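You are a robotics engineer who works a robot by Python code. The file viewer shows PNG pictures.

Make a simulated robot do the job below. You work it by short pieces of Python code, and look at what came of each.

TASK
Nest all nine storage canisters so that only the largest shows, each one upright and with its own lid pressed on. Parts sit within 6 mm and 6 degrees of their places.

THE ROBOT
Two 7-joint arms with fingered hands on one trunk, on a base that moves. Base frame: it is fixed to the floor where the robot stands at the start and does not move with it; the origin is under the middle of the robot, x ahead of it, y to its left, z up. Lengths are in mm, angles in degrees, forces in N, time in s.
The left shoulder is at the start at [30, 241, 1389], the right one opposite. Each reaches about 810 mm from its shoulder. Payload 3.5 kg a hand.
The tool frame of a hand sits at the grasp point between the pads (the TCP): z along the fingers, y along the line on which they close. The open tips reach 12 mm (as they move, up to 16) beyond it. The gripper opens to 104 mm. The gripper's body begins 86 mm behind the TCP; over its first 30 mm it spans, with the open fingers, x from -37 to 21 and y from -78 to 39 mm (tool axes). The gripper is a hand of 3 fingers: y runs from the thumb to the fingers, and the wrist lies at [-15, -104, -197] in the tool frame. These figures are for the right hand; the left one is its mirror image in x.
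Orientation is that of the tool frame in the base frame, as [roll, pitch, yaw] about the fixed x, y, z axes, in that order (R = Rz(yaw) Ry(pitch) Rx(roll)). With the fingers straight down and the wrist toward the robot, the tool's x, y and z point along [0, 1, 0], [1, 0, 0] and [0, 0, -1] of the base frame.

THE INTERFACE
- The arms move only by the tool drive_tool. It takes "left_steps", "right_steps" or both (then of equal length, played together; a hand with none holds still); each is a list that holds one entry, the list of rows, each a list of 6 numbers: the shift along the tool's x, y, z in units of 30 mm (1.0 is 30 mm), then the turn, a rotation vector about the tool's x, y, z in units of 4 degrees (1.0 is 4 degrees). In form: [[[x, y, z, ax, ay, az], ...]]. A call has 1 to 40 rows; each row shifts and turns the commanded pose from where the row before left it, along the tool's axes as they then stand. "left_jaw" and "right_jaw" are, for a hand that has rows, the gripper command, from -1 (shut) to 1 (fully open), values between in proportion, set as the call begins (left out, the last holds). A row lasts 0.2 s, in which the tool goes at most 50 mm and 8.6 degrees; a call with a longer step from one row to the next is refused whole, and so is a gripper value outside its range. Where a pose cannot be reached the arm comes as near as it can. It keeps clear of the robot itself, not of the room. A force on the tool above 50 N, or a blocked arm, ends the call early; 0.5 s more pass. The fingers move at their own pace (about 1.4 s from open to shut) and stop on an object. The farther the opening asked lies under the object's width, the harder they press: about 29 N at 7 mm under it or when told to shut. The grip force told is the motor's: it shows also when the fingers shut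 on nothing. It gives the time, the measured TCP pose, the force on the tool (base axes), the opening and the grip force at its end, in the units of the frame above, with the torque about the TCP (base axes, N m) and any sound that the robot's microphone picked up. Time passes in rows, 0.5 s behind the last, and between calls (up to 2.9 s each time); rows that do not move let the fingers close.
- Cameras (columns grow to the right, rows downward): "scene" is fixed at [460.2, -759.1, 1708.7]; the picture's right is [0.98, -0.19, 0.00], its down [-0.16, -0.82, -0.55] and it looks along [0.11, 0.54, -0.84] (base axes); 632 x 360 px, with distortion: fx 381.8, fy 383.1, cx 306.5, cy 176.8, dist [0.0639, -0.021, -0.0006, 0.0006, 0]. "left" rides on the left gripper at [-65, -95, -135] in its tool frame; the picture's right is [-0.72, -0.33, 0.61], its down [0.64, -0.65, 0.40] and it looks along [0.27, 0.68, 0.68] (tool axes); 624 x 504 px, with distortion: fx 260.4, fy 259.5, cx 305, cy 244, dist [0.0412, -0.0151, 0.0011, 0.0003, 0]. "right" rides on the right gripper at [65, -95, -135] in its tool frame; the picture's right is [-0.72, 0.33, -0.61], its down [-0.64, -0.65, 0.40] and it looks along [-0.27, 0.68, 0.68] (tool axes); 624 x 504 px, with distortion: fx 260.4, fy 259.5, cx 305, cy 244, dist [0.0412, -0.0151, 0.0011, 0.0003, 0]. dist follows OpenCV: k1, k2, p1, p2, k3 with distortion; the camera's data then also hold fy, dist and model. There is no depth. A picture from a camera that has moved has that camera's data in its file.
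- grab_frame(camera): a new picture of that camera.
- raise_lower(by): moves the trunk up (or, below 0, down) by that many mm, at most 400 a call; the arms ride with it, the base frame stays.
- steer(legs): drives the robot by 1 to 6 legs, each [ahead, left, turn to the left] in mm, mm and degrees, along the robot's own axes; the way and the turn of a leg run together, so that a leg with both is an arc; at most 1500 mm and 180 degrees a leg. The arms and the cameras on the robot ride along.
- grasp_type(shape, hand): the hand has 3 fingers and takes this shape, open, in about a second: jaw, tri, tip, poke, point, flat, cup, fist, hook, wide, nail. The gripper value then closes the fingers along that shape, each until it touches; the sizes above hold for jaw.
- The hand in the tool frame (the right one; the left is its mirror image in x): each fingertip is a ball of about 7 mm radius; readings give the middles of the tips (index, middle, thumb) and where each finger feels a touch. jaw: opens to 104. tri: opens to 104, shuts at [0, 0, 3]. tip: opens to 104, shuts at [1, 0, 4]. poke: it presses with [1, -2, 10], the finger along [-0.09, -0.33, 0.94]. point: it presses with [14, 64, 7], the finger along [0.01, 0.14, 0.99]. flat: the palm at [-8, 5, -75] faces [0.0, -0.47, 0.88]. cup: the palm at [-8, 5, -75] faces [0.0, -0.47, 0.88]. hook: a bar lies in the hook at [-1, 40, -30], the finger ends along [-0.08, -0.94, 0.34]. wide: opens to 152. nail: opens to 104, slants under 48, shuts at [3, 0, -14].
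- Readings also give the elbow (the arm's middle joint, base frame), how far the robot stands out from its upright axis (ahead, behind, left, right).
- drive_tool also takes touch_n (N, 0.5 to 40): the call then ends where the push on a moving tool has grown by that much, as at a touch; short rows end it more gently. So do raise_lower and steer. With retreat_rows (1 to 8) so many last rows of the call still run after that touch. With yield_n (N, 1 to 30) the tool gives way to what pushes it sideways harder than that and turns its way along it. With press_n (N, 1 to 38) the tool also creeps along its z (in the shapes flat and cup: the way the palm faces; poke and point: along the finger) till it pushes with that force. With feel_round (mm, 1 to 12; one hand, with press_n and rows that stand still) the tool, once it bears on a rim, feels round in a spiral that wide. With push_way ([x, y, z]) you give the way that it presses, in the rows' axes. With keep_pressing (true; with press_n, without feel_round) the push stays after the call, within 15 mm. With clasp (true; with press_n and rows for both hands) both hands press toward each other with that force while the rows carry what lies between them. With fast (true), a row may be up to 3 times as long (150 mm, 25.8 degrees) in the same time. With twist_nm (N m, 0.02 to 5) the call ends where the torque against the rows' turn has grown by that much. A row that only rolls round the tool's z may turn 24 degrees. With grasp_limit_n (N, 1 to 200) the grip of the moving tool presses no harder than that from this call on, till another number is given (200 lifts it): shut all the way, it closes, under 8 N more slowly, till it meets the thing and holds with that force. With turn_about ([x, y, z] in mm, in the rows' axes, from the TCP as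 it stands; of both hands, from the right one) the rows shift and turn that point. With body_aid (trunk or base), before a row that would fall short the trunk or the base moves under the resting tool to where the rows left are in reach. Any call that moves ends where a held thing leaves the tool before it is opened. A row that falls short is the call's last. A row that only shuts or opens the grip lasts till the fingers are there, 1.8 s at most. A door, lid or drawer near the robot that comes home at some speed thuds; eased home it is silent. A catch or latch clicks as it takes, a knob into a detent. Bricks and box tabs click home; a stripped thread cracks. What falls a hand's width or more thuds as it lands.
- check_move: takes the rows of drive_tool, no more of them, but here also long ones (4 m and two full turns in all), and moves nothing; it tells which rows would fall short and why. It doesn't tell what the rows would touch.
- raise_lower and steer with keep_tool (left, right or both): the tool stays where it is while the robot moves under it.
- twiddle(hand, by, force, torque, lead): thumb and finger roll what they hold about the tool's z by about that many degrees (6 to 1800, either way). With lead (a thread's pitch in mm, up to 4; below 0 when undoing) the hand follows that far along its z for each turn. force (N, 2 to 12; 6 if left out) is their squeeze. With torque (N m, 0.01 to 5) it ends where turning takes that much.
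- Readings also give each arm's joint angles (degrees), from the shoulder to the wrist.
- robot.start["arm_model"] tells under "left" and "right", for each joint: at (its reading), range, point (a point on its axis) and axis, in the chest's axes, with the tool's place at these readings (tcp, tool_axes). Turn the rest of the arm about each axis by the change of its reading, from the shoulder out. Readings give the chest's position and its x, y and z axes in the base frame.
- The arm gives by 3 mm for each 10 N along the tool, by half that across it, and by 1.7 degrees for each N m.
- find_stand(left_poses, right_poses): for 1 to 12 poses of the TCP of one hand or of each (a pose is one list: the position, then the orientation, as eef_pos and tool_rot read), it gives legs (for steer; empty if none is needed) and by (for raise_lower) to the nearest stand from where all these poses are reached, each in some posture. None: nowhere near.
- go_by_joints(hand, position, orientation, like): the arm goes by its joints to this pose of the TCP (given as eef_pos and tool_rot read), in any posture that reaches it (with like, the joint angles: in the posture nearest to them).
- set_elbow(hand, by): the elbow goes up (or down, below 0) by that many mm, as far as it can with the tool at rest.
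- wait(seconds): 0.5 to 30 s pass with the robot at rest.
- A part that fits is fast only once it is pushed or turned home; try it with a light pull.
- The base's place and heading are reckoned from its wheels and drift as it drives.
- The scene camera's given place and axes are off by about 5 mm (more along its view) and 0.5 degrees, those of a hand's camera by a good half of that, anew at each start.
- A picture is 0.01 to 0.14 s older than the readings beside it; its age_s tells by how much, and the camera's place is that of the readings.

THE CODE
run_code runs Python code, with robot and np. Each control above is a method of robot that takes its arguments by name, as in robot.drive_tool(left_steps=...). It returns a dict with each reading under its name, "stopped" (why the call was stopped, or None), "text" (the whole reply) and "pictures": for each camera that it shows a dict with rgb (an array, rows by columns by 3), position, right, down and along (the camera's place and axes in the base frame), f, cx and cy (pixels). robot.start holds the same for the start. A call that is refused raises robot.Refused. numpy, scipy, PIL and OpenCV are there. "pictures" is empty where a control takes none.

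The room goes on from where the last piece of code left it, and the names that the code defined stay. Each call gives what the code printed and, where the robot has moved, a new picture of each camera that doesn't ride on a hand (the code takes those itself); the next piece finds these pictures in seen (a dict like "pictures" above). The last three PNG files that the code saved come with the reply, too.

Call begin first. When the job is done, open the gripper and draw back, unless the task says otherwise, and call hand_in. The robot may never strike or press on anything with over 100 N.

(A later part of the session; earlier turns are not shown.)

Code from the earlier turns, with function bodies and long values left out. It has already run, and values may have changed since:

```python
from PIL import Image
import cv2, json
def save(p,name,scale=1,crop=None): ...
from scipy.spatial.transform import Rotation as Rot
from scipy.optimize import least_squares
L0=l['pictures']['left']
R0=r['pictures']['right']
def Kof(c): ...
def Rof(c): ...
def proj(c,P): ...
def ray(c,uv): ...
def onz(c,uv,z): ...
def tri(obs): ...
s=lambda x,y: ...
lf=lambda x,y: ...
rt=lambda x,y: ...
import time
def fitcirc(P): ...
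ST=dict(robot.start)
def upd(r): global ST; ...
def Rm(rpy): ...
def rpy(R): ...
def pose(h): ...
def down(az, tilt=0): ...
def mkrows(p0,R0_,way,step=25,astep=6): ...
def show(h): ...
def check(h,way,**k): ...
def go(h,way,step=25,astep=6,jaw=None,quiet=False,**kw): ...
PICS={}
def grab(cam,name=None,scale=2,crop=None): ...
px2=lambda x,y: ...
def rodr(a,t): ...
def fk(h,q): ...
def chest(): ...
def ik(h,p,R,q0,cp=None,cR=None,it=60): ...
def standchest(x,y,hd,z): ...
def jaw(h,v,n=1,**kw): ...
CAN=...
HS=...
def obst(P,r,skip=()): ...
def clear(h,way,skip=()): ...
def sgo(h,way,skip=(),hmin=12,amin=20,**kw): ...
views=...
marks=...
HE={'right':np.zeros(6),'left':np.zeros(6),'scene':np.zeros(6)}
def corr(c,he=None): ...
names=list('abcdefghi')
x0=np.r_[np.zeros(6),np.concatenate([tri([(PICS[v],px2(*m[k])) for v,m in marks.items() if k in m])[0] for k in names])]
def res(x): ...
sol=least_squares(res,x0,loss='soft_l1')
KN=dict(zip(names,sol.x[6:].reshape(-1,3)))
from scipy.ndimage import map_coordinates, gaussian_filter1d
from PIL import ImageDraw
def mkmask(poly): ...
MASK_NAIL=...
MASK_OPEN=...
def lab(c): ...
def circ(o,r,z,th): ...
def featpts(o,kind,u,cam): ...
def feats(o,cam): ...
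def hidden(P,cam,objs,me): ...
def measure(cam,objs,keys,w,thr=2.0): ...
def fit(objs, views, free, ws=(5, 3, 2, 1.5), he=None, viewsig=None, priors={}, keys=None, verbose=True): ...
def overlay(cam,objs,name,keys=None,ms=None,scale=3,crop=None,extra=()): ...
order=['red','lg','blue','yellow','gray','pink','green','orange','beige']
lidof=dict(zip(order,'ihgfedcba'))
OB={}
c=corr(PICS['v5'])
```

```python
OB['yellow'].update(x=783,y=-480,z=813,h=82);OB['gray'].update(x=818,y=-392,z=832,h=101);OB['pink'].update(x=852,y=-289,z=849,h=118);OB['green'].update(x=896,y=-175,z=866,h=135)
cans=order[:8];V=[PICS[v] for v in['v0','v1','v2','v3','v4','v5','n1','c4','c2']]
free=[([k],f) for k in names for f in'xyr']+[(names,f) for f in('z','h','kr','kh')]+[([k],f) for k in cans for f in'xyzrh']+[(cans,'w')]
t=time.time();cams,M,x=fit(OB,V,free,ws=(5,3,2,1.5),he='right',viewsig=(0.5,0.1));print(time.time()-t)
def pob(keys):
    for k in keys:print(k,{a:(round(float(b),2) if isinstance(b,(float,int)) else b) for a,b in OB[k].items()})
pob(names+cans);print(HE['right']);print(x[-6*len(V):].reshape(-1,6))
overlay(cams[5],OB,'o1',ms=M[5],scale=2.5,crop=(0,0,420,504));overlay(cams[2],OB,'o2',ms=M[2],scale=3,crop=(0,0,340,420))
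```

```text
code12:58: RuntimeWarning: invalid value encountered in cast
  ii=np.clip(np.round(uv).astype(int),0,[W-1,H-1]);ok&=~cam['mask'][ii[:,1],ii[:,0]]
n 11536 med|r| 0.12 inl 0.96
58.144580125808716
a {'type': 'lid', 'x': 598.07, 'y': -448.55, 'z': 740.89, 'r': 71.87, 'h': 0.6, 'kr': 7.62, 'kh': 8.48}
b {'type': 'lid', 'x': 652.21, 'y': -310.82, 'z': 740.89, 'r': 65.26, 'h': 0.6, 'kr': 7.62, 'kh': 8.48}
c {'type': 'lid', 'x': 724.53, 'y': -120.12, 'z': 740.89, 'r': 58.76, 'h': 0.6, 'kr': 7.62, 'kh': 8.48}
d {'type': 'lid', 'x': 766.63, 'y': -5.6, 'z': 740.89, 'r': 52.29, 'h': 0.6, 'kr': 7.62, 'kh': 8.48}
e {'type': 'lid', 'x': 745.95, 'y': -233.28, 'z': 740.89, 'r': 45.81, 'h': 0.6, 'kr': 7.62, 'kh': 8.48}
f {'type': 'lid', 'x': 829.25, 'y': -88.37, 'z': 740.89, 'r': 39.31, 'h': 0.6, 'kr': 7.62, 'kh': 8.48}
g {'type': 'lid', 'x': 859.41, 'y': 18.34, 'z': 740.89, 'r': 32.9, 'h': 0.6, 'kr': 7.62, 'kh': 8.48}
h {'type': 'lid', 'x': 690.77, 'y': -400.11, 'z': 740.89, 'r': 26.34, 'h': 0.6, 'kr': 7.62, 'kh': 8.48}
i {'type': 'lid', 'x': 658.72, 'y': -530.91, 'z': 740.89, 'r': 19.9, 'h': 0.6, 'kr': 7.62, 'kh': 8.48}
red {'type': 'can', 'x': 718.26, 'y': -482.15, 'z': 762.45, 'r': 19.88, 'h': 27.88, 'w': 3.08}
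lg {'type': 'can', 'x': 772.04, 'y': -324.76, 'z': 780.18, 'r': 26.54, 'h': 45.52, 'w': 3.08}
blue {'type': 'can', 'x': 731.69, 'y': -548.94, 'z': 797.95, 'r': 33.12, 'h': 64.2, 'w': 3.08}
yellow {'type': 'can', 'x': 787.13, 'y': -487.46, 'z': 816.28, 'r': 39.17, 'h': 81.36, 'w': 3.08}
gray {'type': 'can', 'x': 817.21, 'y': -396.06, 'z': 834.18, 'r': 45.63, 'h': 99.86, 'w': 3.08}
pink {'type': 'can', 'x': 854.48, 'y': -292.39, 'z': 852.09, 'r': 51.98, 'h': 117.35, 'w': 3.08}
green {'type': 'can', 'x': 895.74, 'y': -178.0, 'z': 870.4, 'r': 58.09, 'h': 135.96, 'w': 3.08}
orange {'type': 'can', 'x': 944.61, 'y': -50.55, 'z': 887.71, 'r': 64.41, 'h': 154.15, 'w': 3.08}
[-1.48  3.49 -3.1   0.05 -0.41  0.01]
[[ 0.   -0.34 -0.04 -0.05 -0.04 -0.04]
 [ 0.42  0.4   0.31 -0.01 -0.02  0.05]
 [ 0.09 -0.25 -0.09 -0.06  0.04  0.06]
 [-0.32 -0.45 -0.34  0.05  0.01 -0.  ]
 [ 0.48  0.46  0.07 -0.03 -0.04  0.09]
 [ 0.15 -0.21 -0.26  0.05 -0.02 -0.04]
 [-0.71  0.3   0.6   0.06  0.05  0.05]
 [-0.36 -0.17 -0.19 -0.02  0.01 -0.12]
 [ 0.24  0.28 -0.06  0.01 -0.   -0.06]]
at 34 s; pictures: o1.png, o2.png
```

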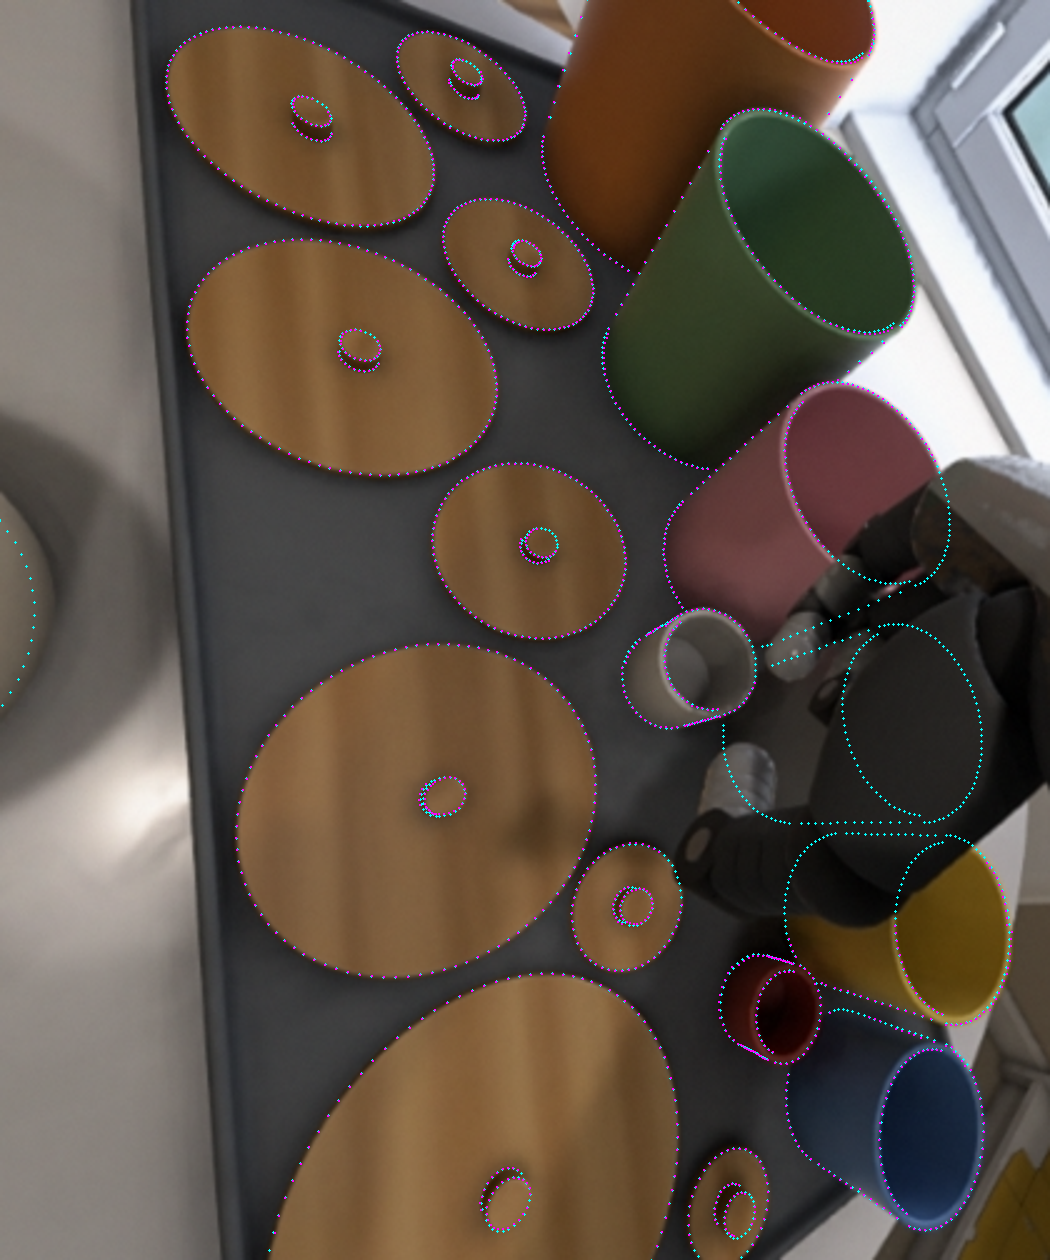

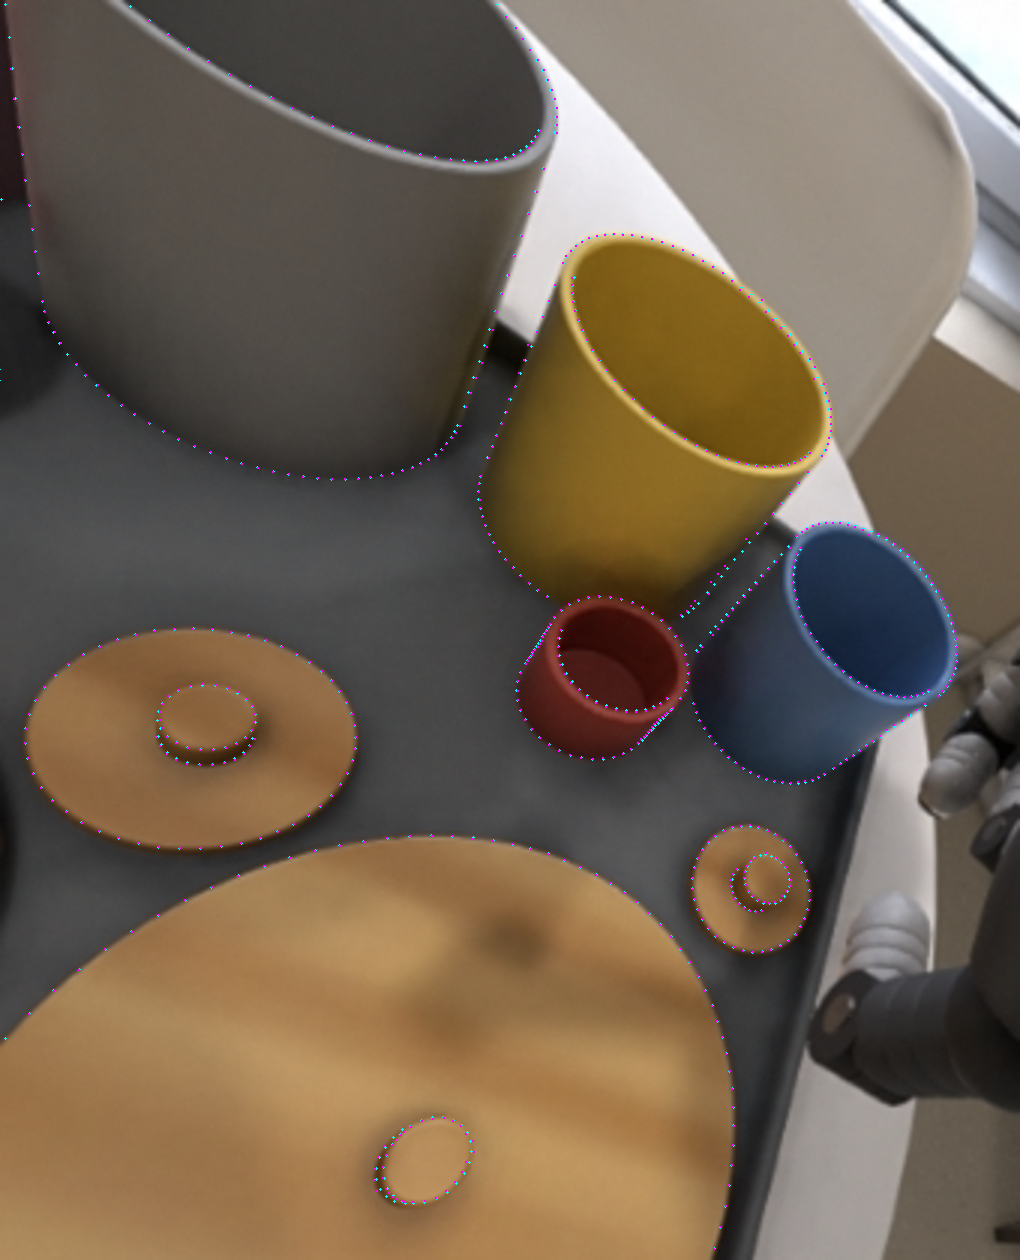

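```python
import warnings;warnings.filterwarnings('ignore')
for n,k in enumerate(order):
    OB[k]['r']=20+6.5*n;OB[lidof[k]]['r']=19.9+6.5*n
def syncCAN():
    CAN.clear()
    for k in order:
        if k in OB and not OB[k].get('ghost'):o=OB[k];CAN[k]=[o['x'],o['y'],o['r'],o['z']+o.get('extra',0)]
OB['beige'].update(x=519,y=-149,z=903,h=172);syncCAN()
def camof(h,p,R):
    s_=1 if h=='right' else -1
    d=dict(L0 if h=='left' else R0);d={k:v for k,v in d.items() if k not in('rgb','lab')}
    d['position']=np.array(p)+R@np.array([65*s_,-95,-135.]);d['right']=R@np.array([-.72,.33*s_,-.61*s_]);d['down']=R@np.array([-.64*s_,-.65,.40]);d['along']=R@np.array([-.27*s_,.68,.68]);d['cam']=h;return d
tgt=np.array([700,-300,1040.])
for p,az,ti in[((740,-120,1040),-70,20),((740,-100,1020),-80,30),((760,-130,1020),-60,25),((720,-100,1000),-60,35),((780,-150,1020),-70,20)]:
    R=down(az,ti);c=camof('left',p,R);print(p,az,ti,c['position'],proj(c,tgt)*2,clear('left',[(p,R)]))
print(clear('right',[((690,-330,1000),down(0))]))
```

```text
(740, -120, 1040) -70 20 [ 632.6   -14.96 1134.37] [[721.55 296.3 ]] ({'hand': (201, 'beige'), 'arm': (80, 'wall')}, np.float64(0.0), array([ 71.72,   5.45, -34.51,  79.88,  66.11, -75.04, -22.  ]))
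(740, -100, 1020) -80 30 [ 649.98   36.21 1089.41] [[686.82 333.47]] ({'hand': (189, 'green'), 'arm': (78, 'wall')}, np.float64(0.0), array([ 66.23,   8.44, -29.7 ,  75.4 ,  81.65, -72.13, -42.47]))
(760, -130, 1020) -60 25 [ 632.13  -38.53 1102.2 ] [[798.06 229.91]] ({'hand': (173, 'green'), 'arm': (80, 'wall')}, np.float64(0.0), array([ 66.63,   6.13, -36.66,  83.79,  56.68, -64.74, -13.5 ]))
(720, -100, 1000) -60 35 [ 586.08    1.95 1056.1 ] [[744.65 273.13]] ({'hand': (151, 'beige'), 'arm': (79, 'wall')}, np.float64(0.0), array([ 52.84,  15.87, -34.73, 101.24,  58.71, -54.85, -13.66]))
(780, -150, 1020) -70 20 [ 672.6   -44.96 1114.37] [[770.31 230.39]] ({'hand': (163, 'green'), 'arm': (80, 'wall')}, np.float64(0.0), array([ 76.23,  -1.31, -35.67,  61.57,  66.62, -68.97, -31.53]))
({'hand': (117, 'pink'), 'arm': (169, 'chair')}, np.float64(0.0), array([  56.41,   37.56,  -22.1 ,  116.6 ,   40.41, -106.82,   34.34]))
at 34 s; pictures: none, as the robot has not moved
```

```python
r=sgo('right',[((700,-330,930),down(15))])
r=sgo('left',[((740,60,1080),down(-30,15)),((770,-130,1010),down(-75,22))])
if r:
    c=grab('left','la');print(proj(c,pose('right')[0])*2)
```

```text
clear {'hand': (110, 'pink'), 'arm': (144, 'chair')}
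right t 35.1 pos [700.3, -330.6, 929.4] rot [179.8, 0.1, 104.7] F [0.6, -0.6, 0.1] T [0.0, 0.01, 0.0] open 26.4 grip 0.1 elbow [399.7, -492.7, 981.1] q [45.7, 40.0, -21.1, 111.6, 44.4, -89.5, 18.1] chest [215.8, -67.9, 1159.7] stop None
clear {'hand': (160, 'green'), 'arm': (81, 'wall')}
left t 38.8 pos [771.5, -131.1, 1010.5] rot [157.9, 0.2, 14.9] F [-0.5, -0.1, 1.3] T [0.01, 0.0, 0.04] open 103.5 grip 0.0 elbow [520.1, 168.4, 1044.4] q [73.8, 1.9, -34.5, 63.4, 73.2, -70.6, -38.5] chest [215.3, -68.6, 1159.2] stop None
[[828.6 376.3]]
at 39 s; pictures: scene, la.png
```

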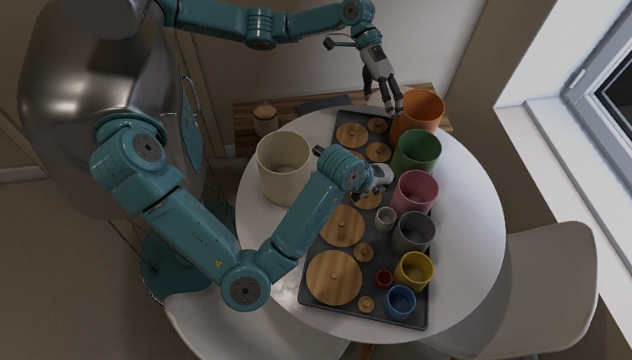

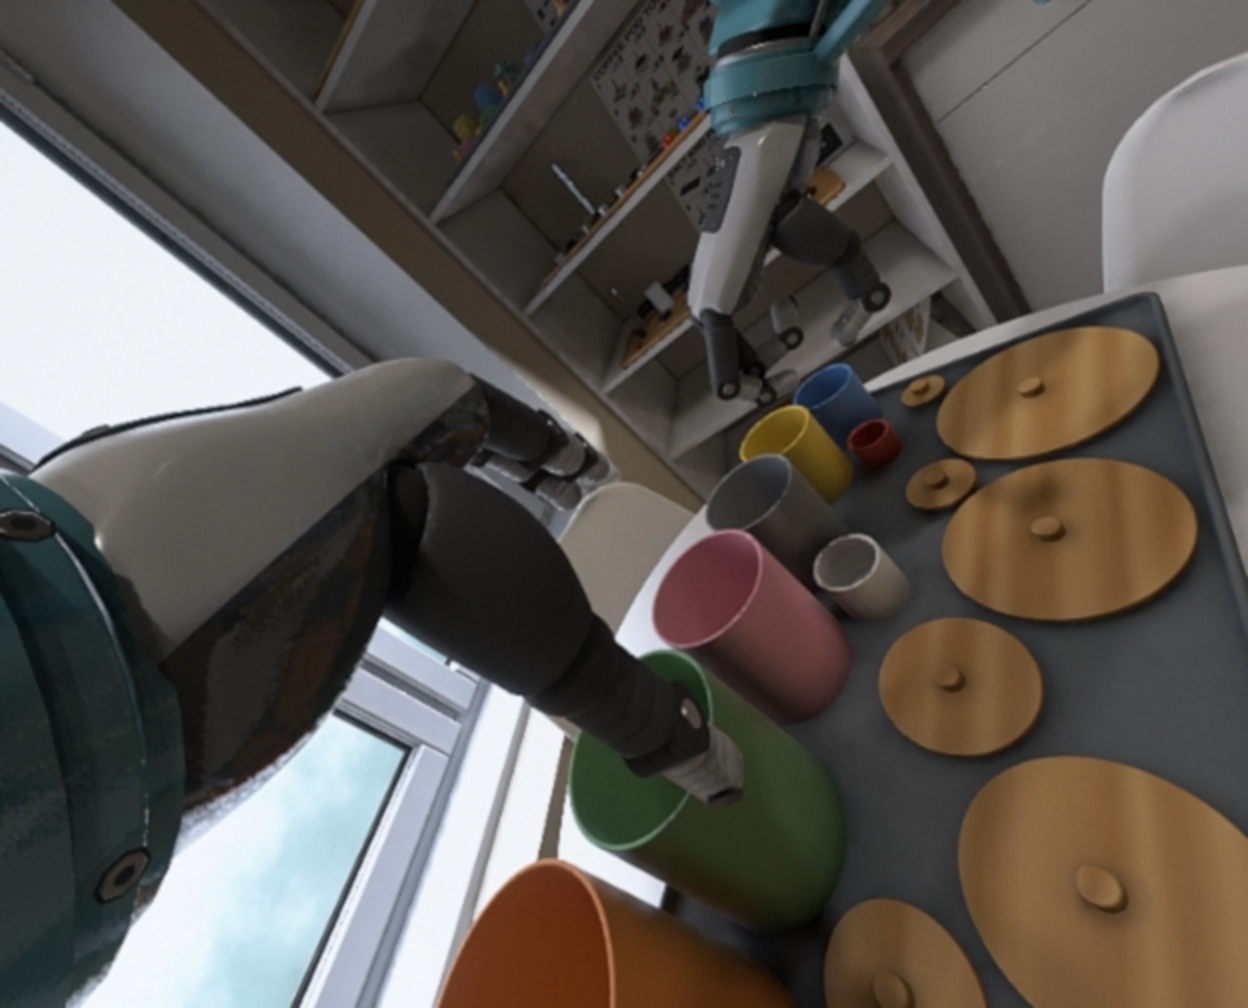

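```python
def rect(c,O,U,Vv,ur,vr,s=4,grid=10):
    u=np.arange(ur[0],ur[1],1/s);v=np.arange(vr[0],vr[1],1/s);uu,vv=np.meshgrid(u,v)
    P=np.array(O)+uu.reshape(-1,1)*np.array(U)+vv.reshape(-1,1)*np.array(Vv);uv=proj(c,P).astype(np.float32).reshape(len(v),len(u),2)
    im=cv2.remap(c['rgb'],uv[...,0],uv[...,1],cv2.INTER_CUBIC);im=(255*(im/255.)**0.7).astype(np.uint8);im=Image.fromarray(im);d=ImageDraw.Draw(im)
    if grid:
        for a in range(int(np.ceil(ur[0]/grid))*grid,int(ur[1]),grid):
            d.text(((a-ur[0])*s,0),str(a),fill=(255,255,0))
            for b in range(int(np.ceil(vr[0]/grid))*grid,int(vr[1]),grid):
                x,y=(a-ur[0])*s,(b-vr[0])*s;d.ellipse([x-1,y-1,x+1,y+1],fill=(0,255,255) if a and b else (255,0,0));d.text((0,y),str(b),fill=(255,255,0))
    return im
def sheet(ims,name,cols):
    w=max(i.width for i in ims);h=max(i.height for i in ims);S=Image.new('RGB',(w*cols,h*((len(ims)+cols-1)//cols)))
    for n,i in enumerate(ims):S.paste(i,(n%cols*w,n//cols*h))
    S.save(name+'.png')
r=sgo('right',[((680,-215,1050),down(5))])
if r:
    ims=[]
    for sh,vs in(('nail',(-0.5,-0.7)),('tip',(-0.7,)),('tri',(-0.7,))):
        if sh!='nail':upd(robot.grasp_type(shape=sh,hand='right'))
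        for v in vs:
            r=jaw('right',v);print(sh,v,r['right_fingertips'],r['right_opening'])
            c=grab('left');p,R=pose('right');ims.append(rect(c,p,R[:,1],R[:,2],(-80,80),(-105,25)))
    sheet(ims,'o1',2);save(c,'o2.png',2)
```

```text
clear {'hand': (137, 'pink'), 'arm': (154, 'chair')}
right t 40.6 pos [680.5, -215.7, 1050.5] rot [179.9, 0.6, 94.7] F [0.0, -1.5, -0.7] T [0.0, 0.04, -0.04] open 26.4 grip 0.0 elbow [493.1, -438.9, 1070.5] q [77.4, 29.4, -42.9, 114.9, 47.3, -111.2, 50.7] chest [215.6, -68.7, 1158.7] stop None
nail -0.5 [[2.0, 20.7, -13.3], [-8.8, -4.8, -47.1], [1.5, -21.2, -14.5]] 26.4
nail -0.7 [[2.7, 14.2, -14.2], [-8.9, -3.5, -47.8], [2.6, -14.3, -13.9]] 14.1
tip -0.7 [[1.1, 10.3, 3.0], [-9.0, -4.1, -48.0], [0.5, -13.3, 2.2]] 13.0
tri -0.7 [[8.7, 14.7, 4.5], [-8.7, 14.4, 3.4], [0.0, -14.4, 3.0]] 13.9
at 49 s; pictures: scene, o1.png, o2.png
```

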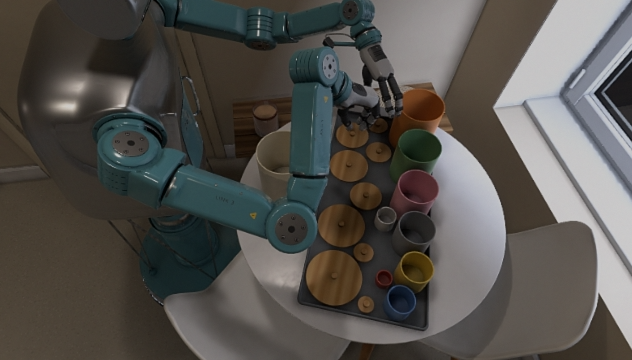

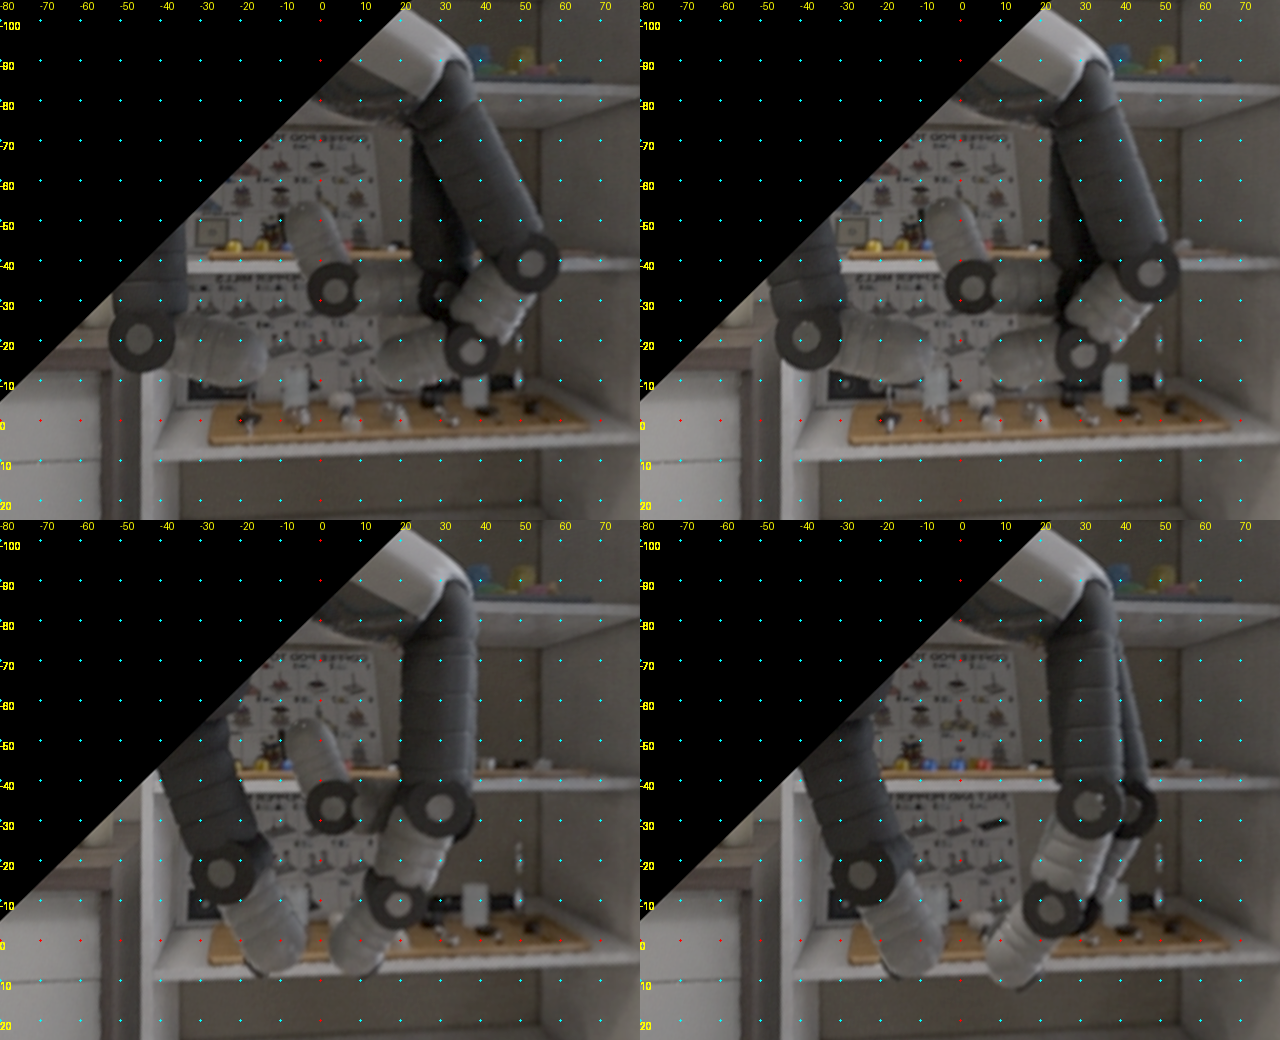

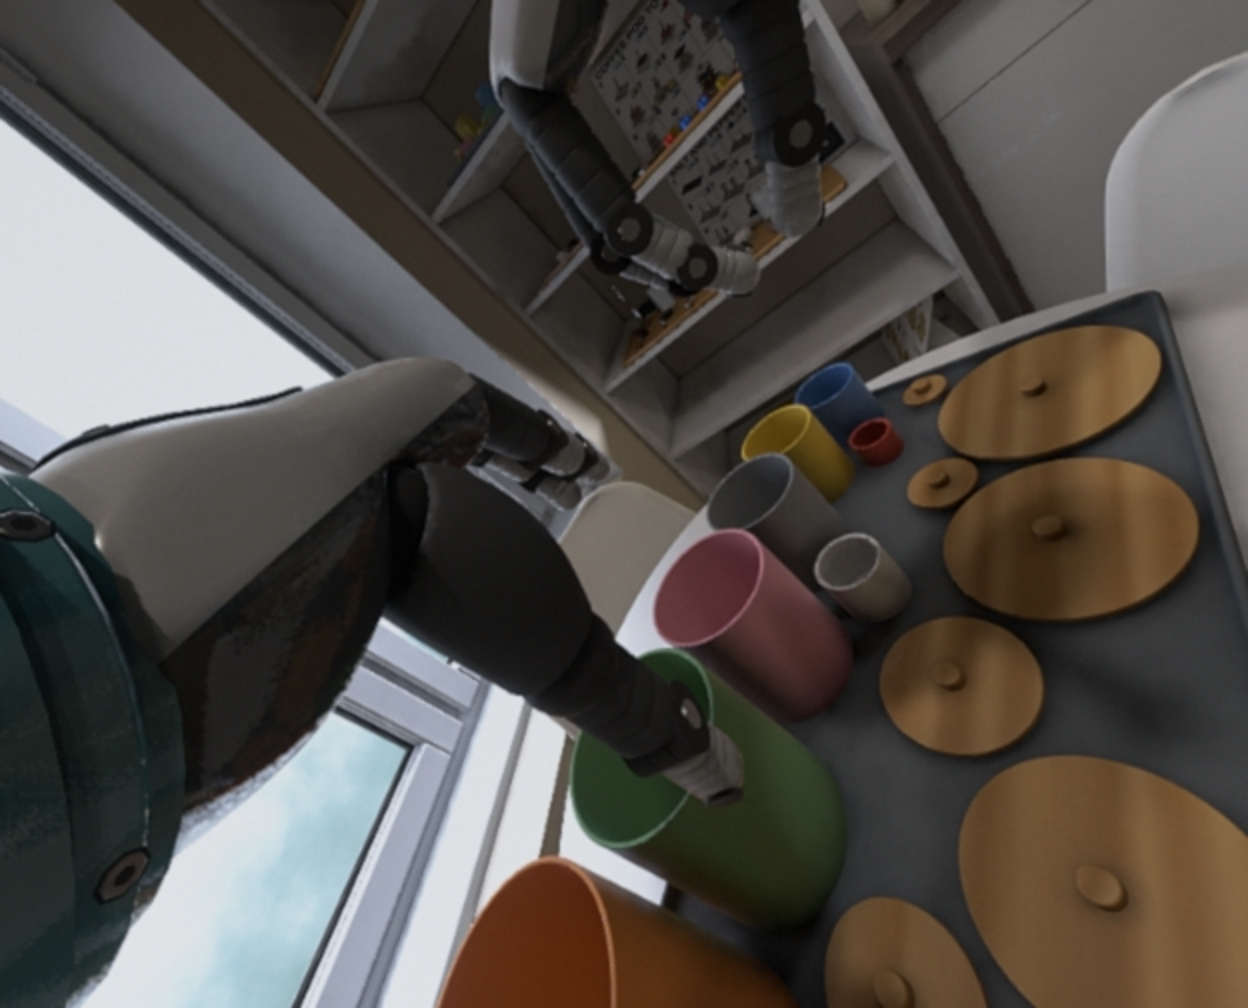

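```python
HS=[((0,-15,3),7.5),((0,-26,-17),9),((0,-34,-45),11),((0,-45,-70),24),((1,14,3),7),((1,23,-9),7.5),((2,33,-33),9),((3,32,-60),10),((-12,33,-33),9),((-12,32,-60),10),((-8,5,-115),36),((-8,-45,-120),36),((-15,-70,-150),42),((-15,-104,-197),55),((65,-95,-135),28)]
upd(robot.grasp_type(shape='tip',hand='right'));r=jaw('right',-0.66);print(r['right_fingertips'],r['right_opening'])
def dirv(az):return np.array([np.cos(np.radians(az)),np.sin(np.radians(az)),0])
def ctr(k,z):return np.array([OB[k]['x'],OB[k]['y'],z])
az=-25;P=ctr('red',790)-18.5*dirv(az)
r=sgo('right',[((680,-330,950),down(0)),(P+[0,0,80],down(az)),(P,down(az))],skip=('red',),hmin=8)
upd(robot.wait(seconds=0.5));c=grab('right','t1');overlay(corr(c),OB,'o1',scale=4,crop=(180,170,420,400))
A=[];B=[]
for v in PICS.values():
    if v['cam']=='right':p,R=v['tool'];A.append(R.T@(v['position']-p));B.append(Rot.from_matrix(Rof(v)@R))
print(np.mean(A,0),np.std(A,0),len(A));Bm=Rot.concatenate(B).mean();print(Bm.as_matrix().round(4).tolist(),np.degrees((Rot.concatenate(B)*Bm.inv()).as_rotvec()).std(0))
```

```text
[[1.3, 11.7, 2.9], [-9.3, -3.7, -46.7], [-0.3, -15.9, 2.2]] 15.2
clear {'hand': (8, 'yellow'), 'arm': (129, 'chair')}
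right t 55.6 pos [702.2, -471.8, 789.1] rot [-179.7, -0.2, 65.2] F [0.7, 1.0, 0.7] T [0.0, 0.01, 0.01] open 14.6 grip 0.1 elbow [345.8, -553.7, 1021.2] q [42.1, 58.3, -45.3, 97.7, 30.9, -65.9, 62.0] chest [217.2, -69.3, 1160.5] stop None
[  63.97  -94.43 -134.23] [0.54 0.46 0.85] 12
[[-0.7185, 0.3264, -0.6142], [-0.6412, -0.6528, 0.4033], [-0.2693, 0.6836, 0.6783]] [0.06 0.05 0.09]
at 56 s; pictures: scene, t1.png, o1.png
```

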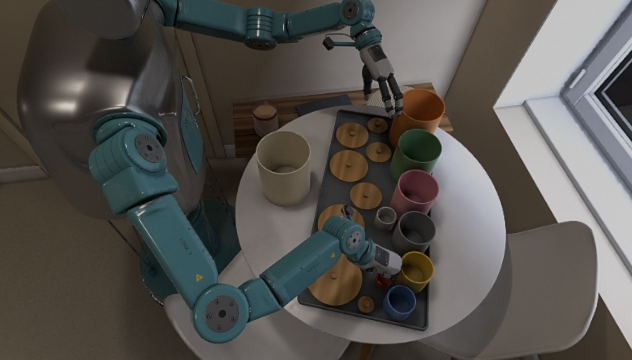

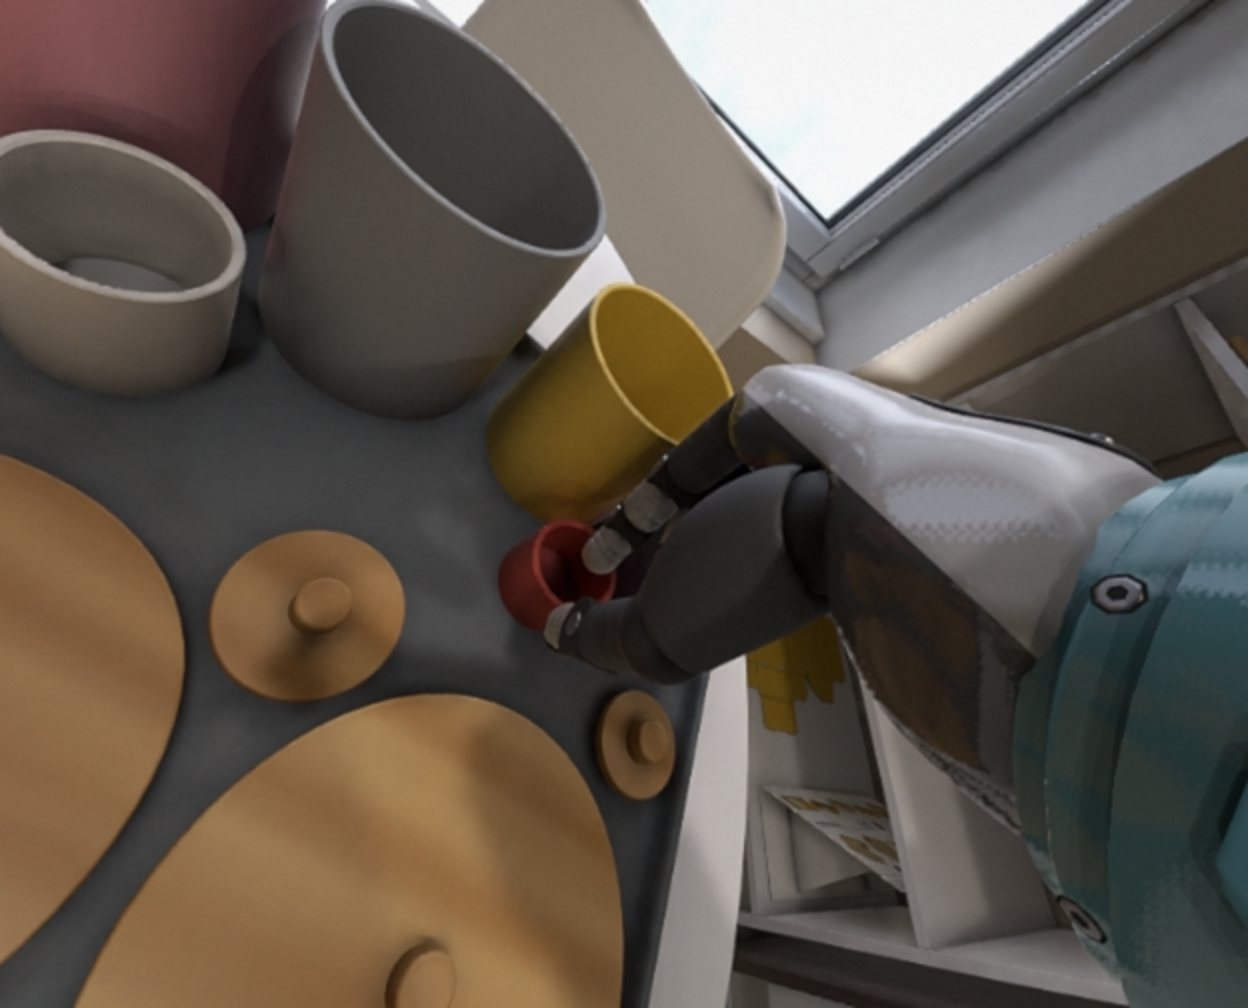

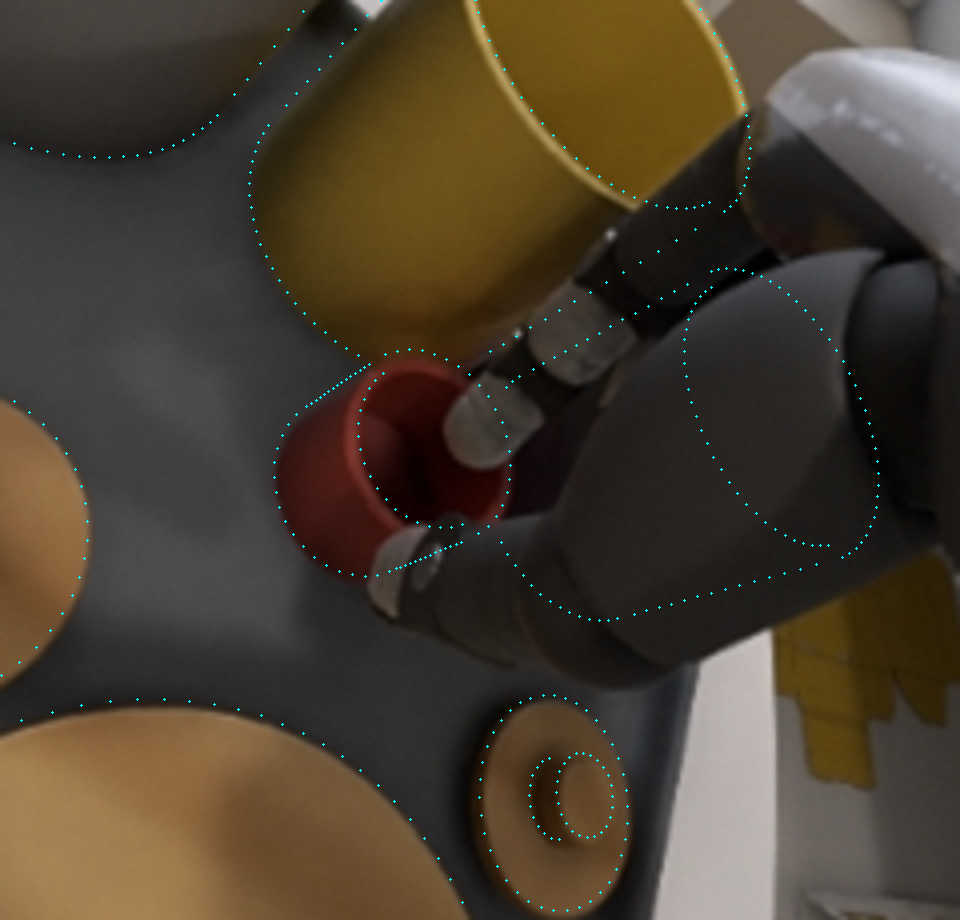

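```python
MOUNT={'right':(np.mean(A,0),Bm.as_matrix())}
MASK_TIP=mkmask([(1248,440),(1160,465),(1110,425),(915,385),(770,355),(730,385),(660,448),(615,490),(572,535),(575,580),(545,598),(533,648),(600,682),(680,695),(760,660),(835,645),(900,750),(1010,840),(1050,1008),(1248,1008)])
def toolfromcam(cam):
    he=HE['right'];Rg=Rot.from_rotvec(np.radians(he[3:])).as_matrix().T@Rof(cam);pg=cam['position']-Rg.T@he[:3]
    Rt=Rg.T@MOUNT['right'][1];return pg-Rt@MOUNT['right'][0],Rt
def static():return [k for k in OB if not OB[k].get('ghost') and not OB[k].get('held') and not OB[k].get('unsure')]
OB['beige']['unsure']=True
LOC={}
def look(name='t',free=[],priors={},mask=None,ws=(4,2.5,1.5),sig=(3,0.4),verbose=True,wait=True,keys=None):
    if wait:upd(robot.wait(seconds=0.5))
    c=grab('right');c['mask']=MASK_TIP if mask is None else mask;PICS[name]=c
    if 'T' in WORLD:
        Rw,tw=WORLD['T'];c['position']=Rw@c['position']+tw
        for a in('right','down','along'):c[a]=Rw@c[a]
    return refit(c,free,priors,ws,sig,verbose,keys)
WORLD={}
def refit(c,free=[],priors={},ws=(4,2.5,1.5),sig=(3,0.4),verbose=True,keys=None):
    keys=keys or sorted(set(static())|{k for ks,f in free for k in ks})
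    cams,M,x=fit(OB,[c],free,ws=ws,viewsig=sig,priors=priors,keys=keys,verbose=verbose)
    p,R=toolfromcam(cams[0]);LOC.update(p=p,R=R,cam=cams[0],M=M[0],raw=c)
    if verbose:print('tool in model',p,rpy(R),'minus reading',p-c['tool'][0],np.degrees(Rot.from_matrix(R@c['tool'][1].T).as_rotvec()))
    return cams[0]
def ov(name='o1',scale=4,crop=(180,170,420,400),keys=None,**k):overlay(LOC['cam'],OB,name,keys=keys or [k for k in OB if not OB[k].get('ghost')],ms=LOC['M'],scale=scale,crop=crop,**k)
def rel(way,h='right',**kw):
    # way is in the model's frame; the move starts from the localised tool pose
    Rw=LOC['R']@pose(h)[1].T if 'T' in WORLD else np.eye(3)
    rows=mkrows(LOC['p'],LOC['R'],way,kw.pop('step',10),kw.pop('astep',4));jw=kw.pop('jaw',None);quiet=kw.pop('quiet',False);hold=kw.pop('hold',0)
    rows+= [[0.]*6]*hold
    p0,R0_=pose(h);a={h+'_steps':[rows]}
    if jw is not None:a[h+'_jaw']=jw
    r=upd(robot.drive_tool(**a,**kw))
    if r['stopped'] or 'out of reach' in r['text'] or 'touch_n' in kw or 'press_n' in kw:
        p1,R1=pose(h);LOC['p']=LOC['p']+Rw@(p1-p0)
    else:
        LOC['p']=np.array(way[-1][0],float)
        for _,R in way:
            if R is not None:LOC['R']=R
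    if not quiet:brief(r,h)
    return r
def brief(r,h='right'):
    print('t',r['t'],'pos',r[h+'_eef_pos'],'F',r[h+'_contact_force'],'T',r[h+'_ft_torque'],'open',r[h+'_opening'],'grip',r[h+'_gripper_force'],'tips',r[h+'_fingertips'],'stop',r['stopped'])
    std=('t:','left_','right_eef','right_tool','right_contact_force:','right_ft','right_opening','right_gripper','right_shape','right_fingertips','right_joint ','right_elbow','trunk travel','robot x','stands out','chest')
    for ln in r['text'].split('\n'):
        if not ln.startswith(std):print('   >',ln)
t=time.time();look();print(time.time()-t);ov()
P=ctr('red',759.5)-18.5*dirv(az)
r=rel([(P+[0,0,16],down(az))]);look()
```

```text
n 611 med|r| 0.175 inl 0.93
tool in model [ 703.  -471.8  788.8] [-179.48   -0.21   65.22] minus reading [ 1.2  0.2 -0.5] [0.1  0.19 0.02]
3.7086613178253174
t 57.4 pos [700.1, -474.6, 774.8] F [0.1, -0.8, -1.0] T [0.0, 0.0, -0.01] open 14.6 grip 0.0 tips [[-0.5, 15.0, 4.3], [-9.3, -3.7, -46.7], [0.4, -17.1, 3.3]] stop None
   > right joints allow a turn about the tool's z of: [120.0, -110.0]
n 574 med|r| 0.193 inl 0.93
tool in model [ 701.63 -474.26  775.46] [-179.98    0.17   65.22] minus reading [1.43 0.34 0.36] [ 0.21  0.14 -0.08]
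at 58 s; pictures: scene, o1.png
```

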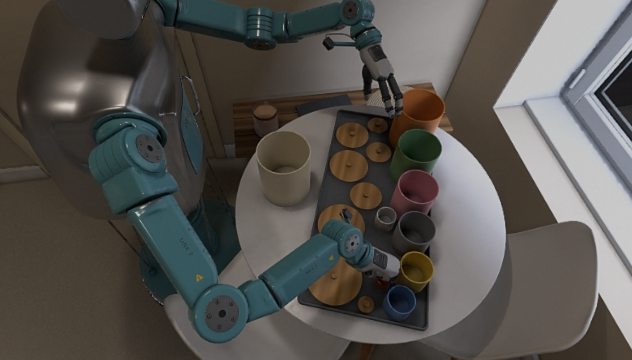

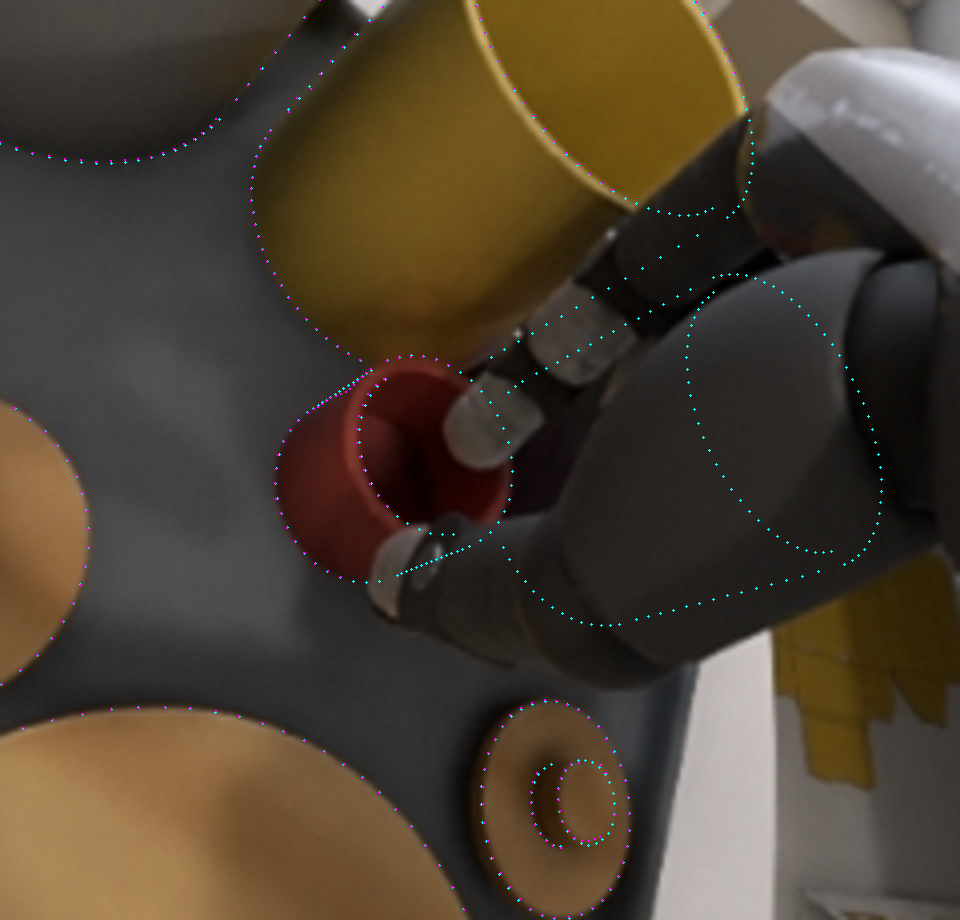

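```python
r=rel([(P,None)],step=4,touch_n=4)
r=jaw('right',-1,grasp_limit_n=8);brief(r)
r=rel([(LOC['p']+[0,0,6],None)],step=3)
OB['red']['held']=True;OB['red'].update(tx=0.,ty=0.,z=OB['red']['z']+6)
look(free=[(['red'],f) for f in('x','y','z','tx','ty')]);pob(['red']);ov()
```

```text
t 59.1 pos [699.9, -476.2, 759.3] F [0.0, 0.0, -0.6] T [0.02, 0.03, -0.01] open 14.6 grip 0.0 tips [[-0.5, 15.0, 4.3], [-9.3, -3.7, -46.7], [0.4, -17.1, 3.3]] stop None
   > right joints allow a turn about the tool's z of: [120.0, -110.0]
t 60.2 pos [699.9, -476.3, 759.6] F [0.1, -0.2, 1.0] T [0.0, 0.01, 0.0] open 0.0 grip 7.6 tips [[1.0, 7.0, 4.5], [-8.8, -2.8, -48.8], [0.0, -6.6, 3.0]] stop None
   > right_mean force: [0.06, 0.09, 0.21]
   > right_touch: [[-0.3, 3.0, 3.8], -, [1.6, 0.4, 3.0]]
   > right joints allow a turn about the tool's z of: [120.0, -110.0]
t 61.1 pos [700.1, -476.0, 765.7] F [0.7, 0.8, 0.5] T [0.01, 0.0, 0.0] open 0.0 grip 7.9 tips [[1.0, 7.0, 4.5], [-9.0, -3.1, -55.7], [0.0, -6.6, 3.0]] stop None
   > right_touch: [[0.7, 3.1, 4.3], -, [1.1, -0.1, 3.3]]
   > right joints allow a turn about the tool's z of: [120.0, -110.0]
n 546 med|r| 0.19 inl 0.93
tool in model [ 701.62 -475.07  765.2 ] [179.99   0.14  65.23] minus reading [ 1.42  0.73 -0.4 ] [ 0.23  0.11 -0.07]
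red {'type': 'can', 'x': 719.98, 'y': -483.17, 'z': 767.13, 'r': 20.0, 'h': 27.88, 'w': 3.08, 'held': 1.0, 'tx': 1.44, 'ty': 4.51}
at 62 s; pictures: scene, o1.png
```

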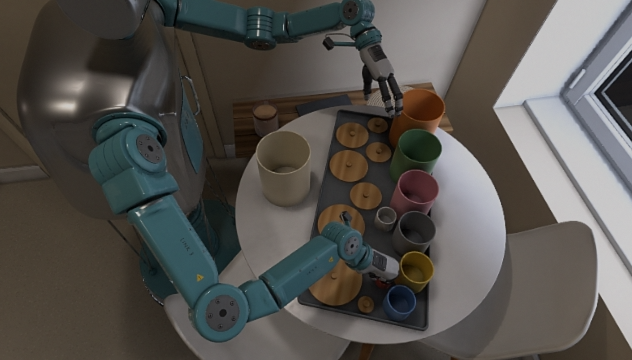

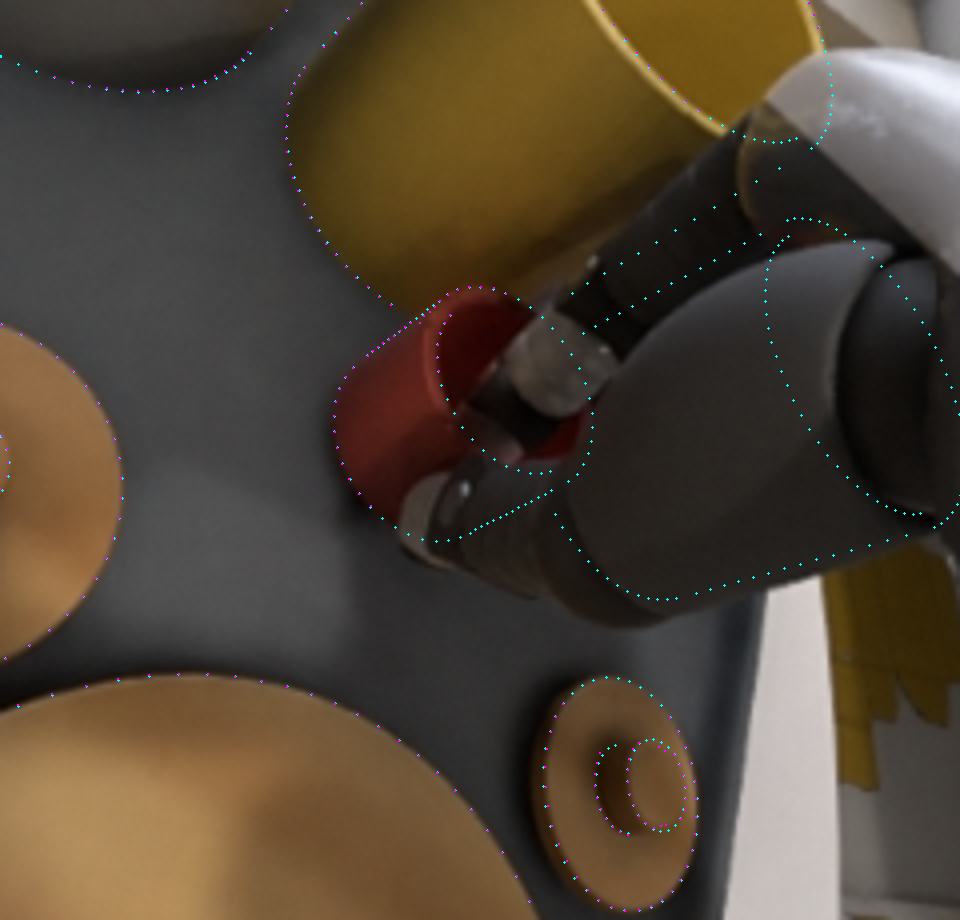

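```python
d=np.array([696.5-719.5,-454+483,0]);p0=LOC['p'].copy()
r=rel([(p0+d,None)],step=8)
r=rel([(p0+d-[0,0,6],None)],step=2,touch_n=3)
r=jaw('right',-0.66);brief(r)
r=rel([(LOC['p']+[0,0,30],None)],step=8)
o=OB['red'];o.pop('held');o.pop('tx');o.pop('ty');o.update(x=696.5,y=-454.,z=762.45)
look(free=[(['red'],f) for f in'xy']);pob(['red']);ov();syncCAN()
az=-15;P=ctr('lg',800)-25*dirv(az)
r=sgo('right',[(LOC['p']+[0,0,40],None),(P+[0,0,25],down(az)),(P,down(az))],skip=('lg','red'),hmin=8)
look();ov('o2')
```

```text
t 62.9 pos [677.6, -447.3, 765.1] F [-0.2, 0.4, 0.2] T [-0.02, 0.0, -0.01] open 0.0 grip 8.0 tips [[1.0, 7.0, 4.5], [-9.1, -2.3, -58.9], [-0.3, -6.2, 4.1]] stop None
   > right_touch: [[0.4, 3.2, 3.6], -, [-0.2, -0.8, 3.4]]
   > right joints allow a turn about the tool's z of: [140.0, -140.0]
t 64.3 pos [677.2, -446.1, 761.6] F [0.5, 0.2, 0.7] T [0.01, 0.0, 0.0] open 0.0 grip 7.7 tips [[1.0, 7.0, 4.5], [-9.1, -2.3, -58.9], [0.0, -6.6, 2.8]] stop stopped in row 3 (right hand): the force on the tool changed by as much as was asked; the commanded pose now lies on the row's line, as far along as the tool got
   > right_touch: [[1.2, 3.5, 3.8], -, [1.0, 0.2, 2.9]]
   > right joints allow a turn about the tool's z of: [140.0, -140.0]
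   > stopped in row 3 (right hand): the force on the tool changed by as much as was asked; the commanded pose now lies on the row's line, as far along as the tool got
t 66.0 pos [677.2, -446.1, 761.3] F [0.0, 0.2, 0.0] T [-0.01, 0.01, 0.01] open 17.4 grip 0.1 tips [[0.5, 16.3, 3.8], [-8.7, -4.2, -47.8], [-0.4, -17.2, 3.7]] stop None
   > right_mean force: [0.0, 0.03, 0.27]
   > right joints allow a turn about the tool's z of: [140.0, -140.0]
t 67.1 pos [677.7, -445.4, 791.1] F [-0.4, 1.0, -0.4] T [0.01, -0.03, -0.01] open 16.9 grip 0.0 tips [[0.5, 16.3, 3.8], [-8.3, -4.3, -46.5], [-0.4, -17.2, 3.7]] stop None
   > right joints allow a turn about the tool's z of: [150.0, -150.0]
n 695 med|r| 0.192 inl 0.91
tool in model [ 679.35 -445.38  791.87] [179.9    0.15  65.19] minus reading [1.65 0.02 0.77] [ 0.18  0.03 -0.11]
red {'type': 'can', 'x': 695.78, 'y': -453.52, 'z': 762.45, 'r': 20.0, 'h': 27.88, 'w': 3.08}
clear {'hand': (15, 'gray'), 'arm': (101, 'beige')}
right t 69.9 pos [749.4, -318.2, 800.8] rot [179.7, -0.2, 74.7] F [-1.2, 0.2, 0.0] T [0.0, 0.0, -0.02] open 16.9 grip 0.0 elbow [419.0, -472.9, 981.2] q [51.9, 37.4, -51.0, 94.1, 22.9, -76.3, 59.0] chest [217.3, -69.3, 1160.3] stop None
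n 904 med|r| 0.242 inl 0.89
tool in model [ 749.02 -319.04  800.82] [179.53  -0.33  74.69] minus reading [ 1.62  0.66 -0.58] [ 0.08 -0.2  -0.01]
at 70 s; pictures: scene, o1.png, o2.png
```

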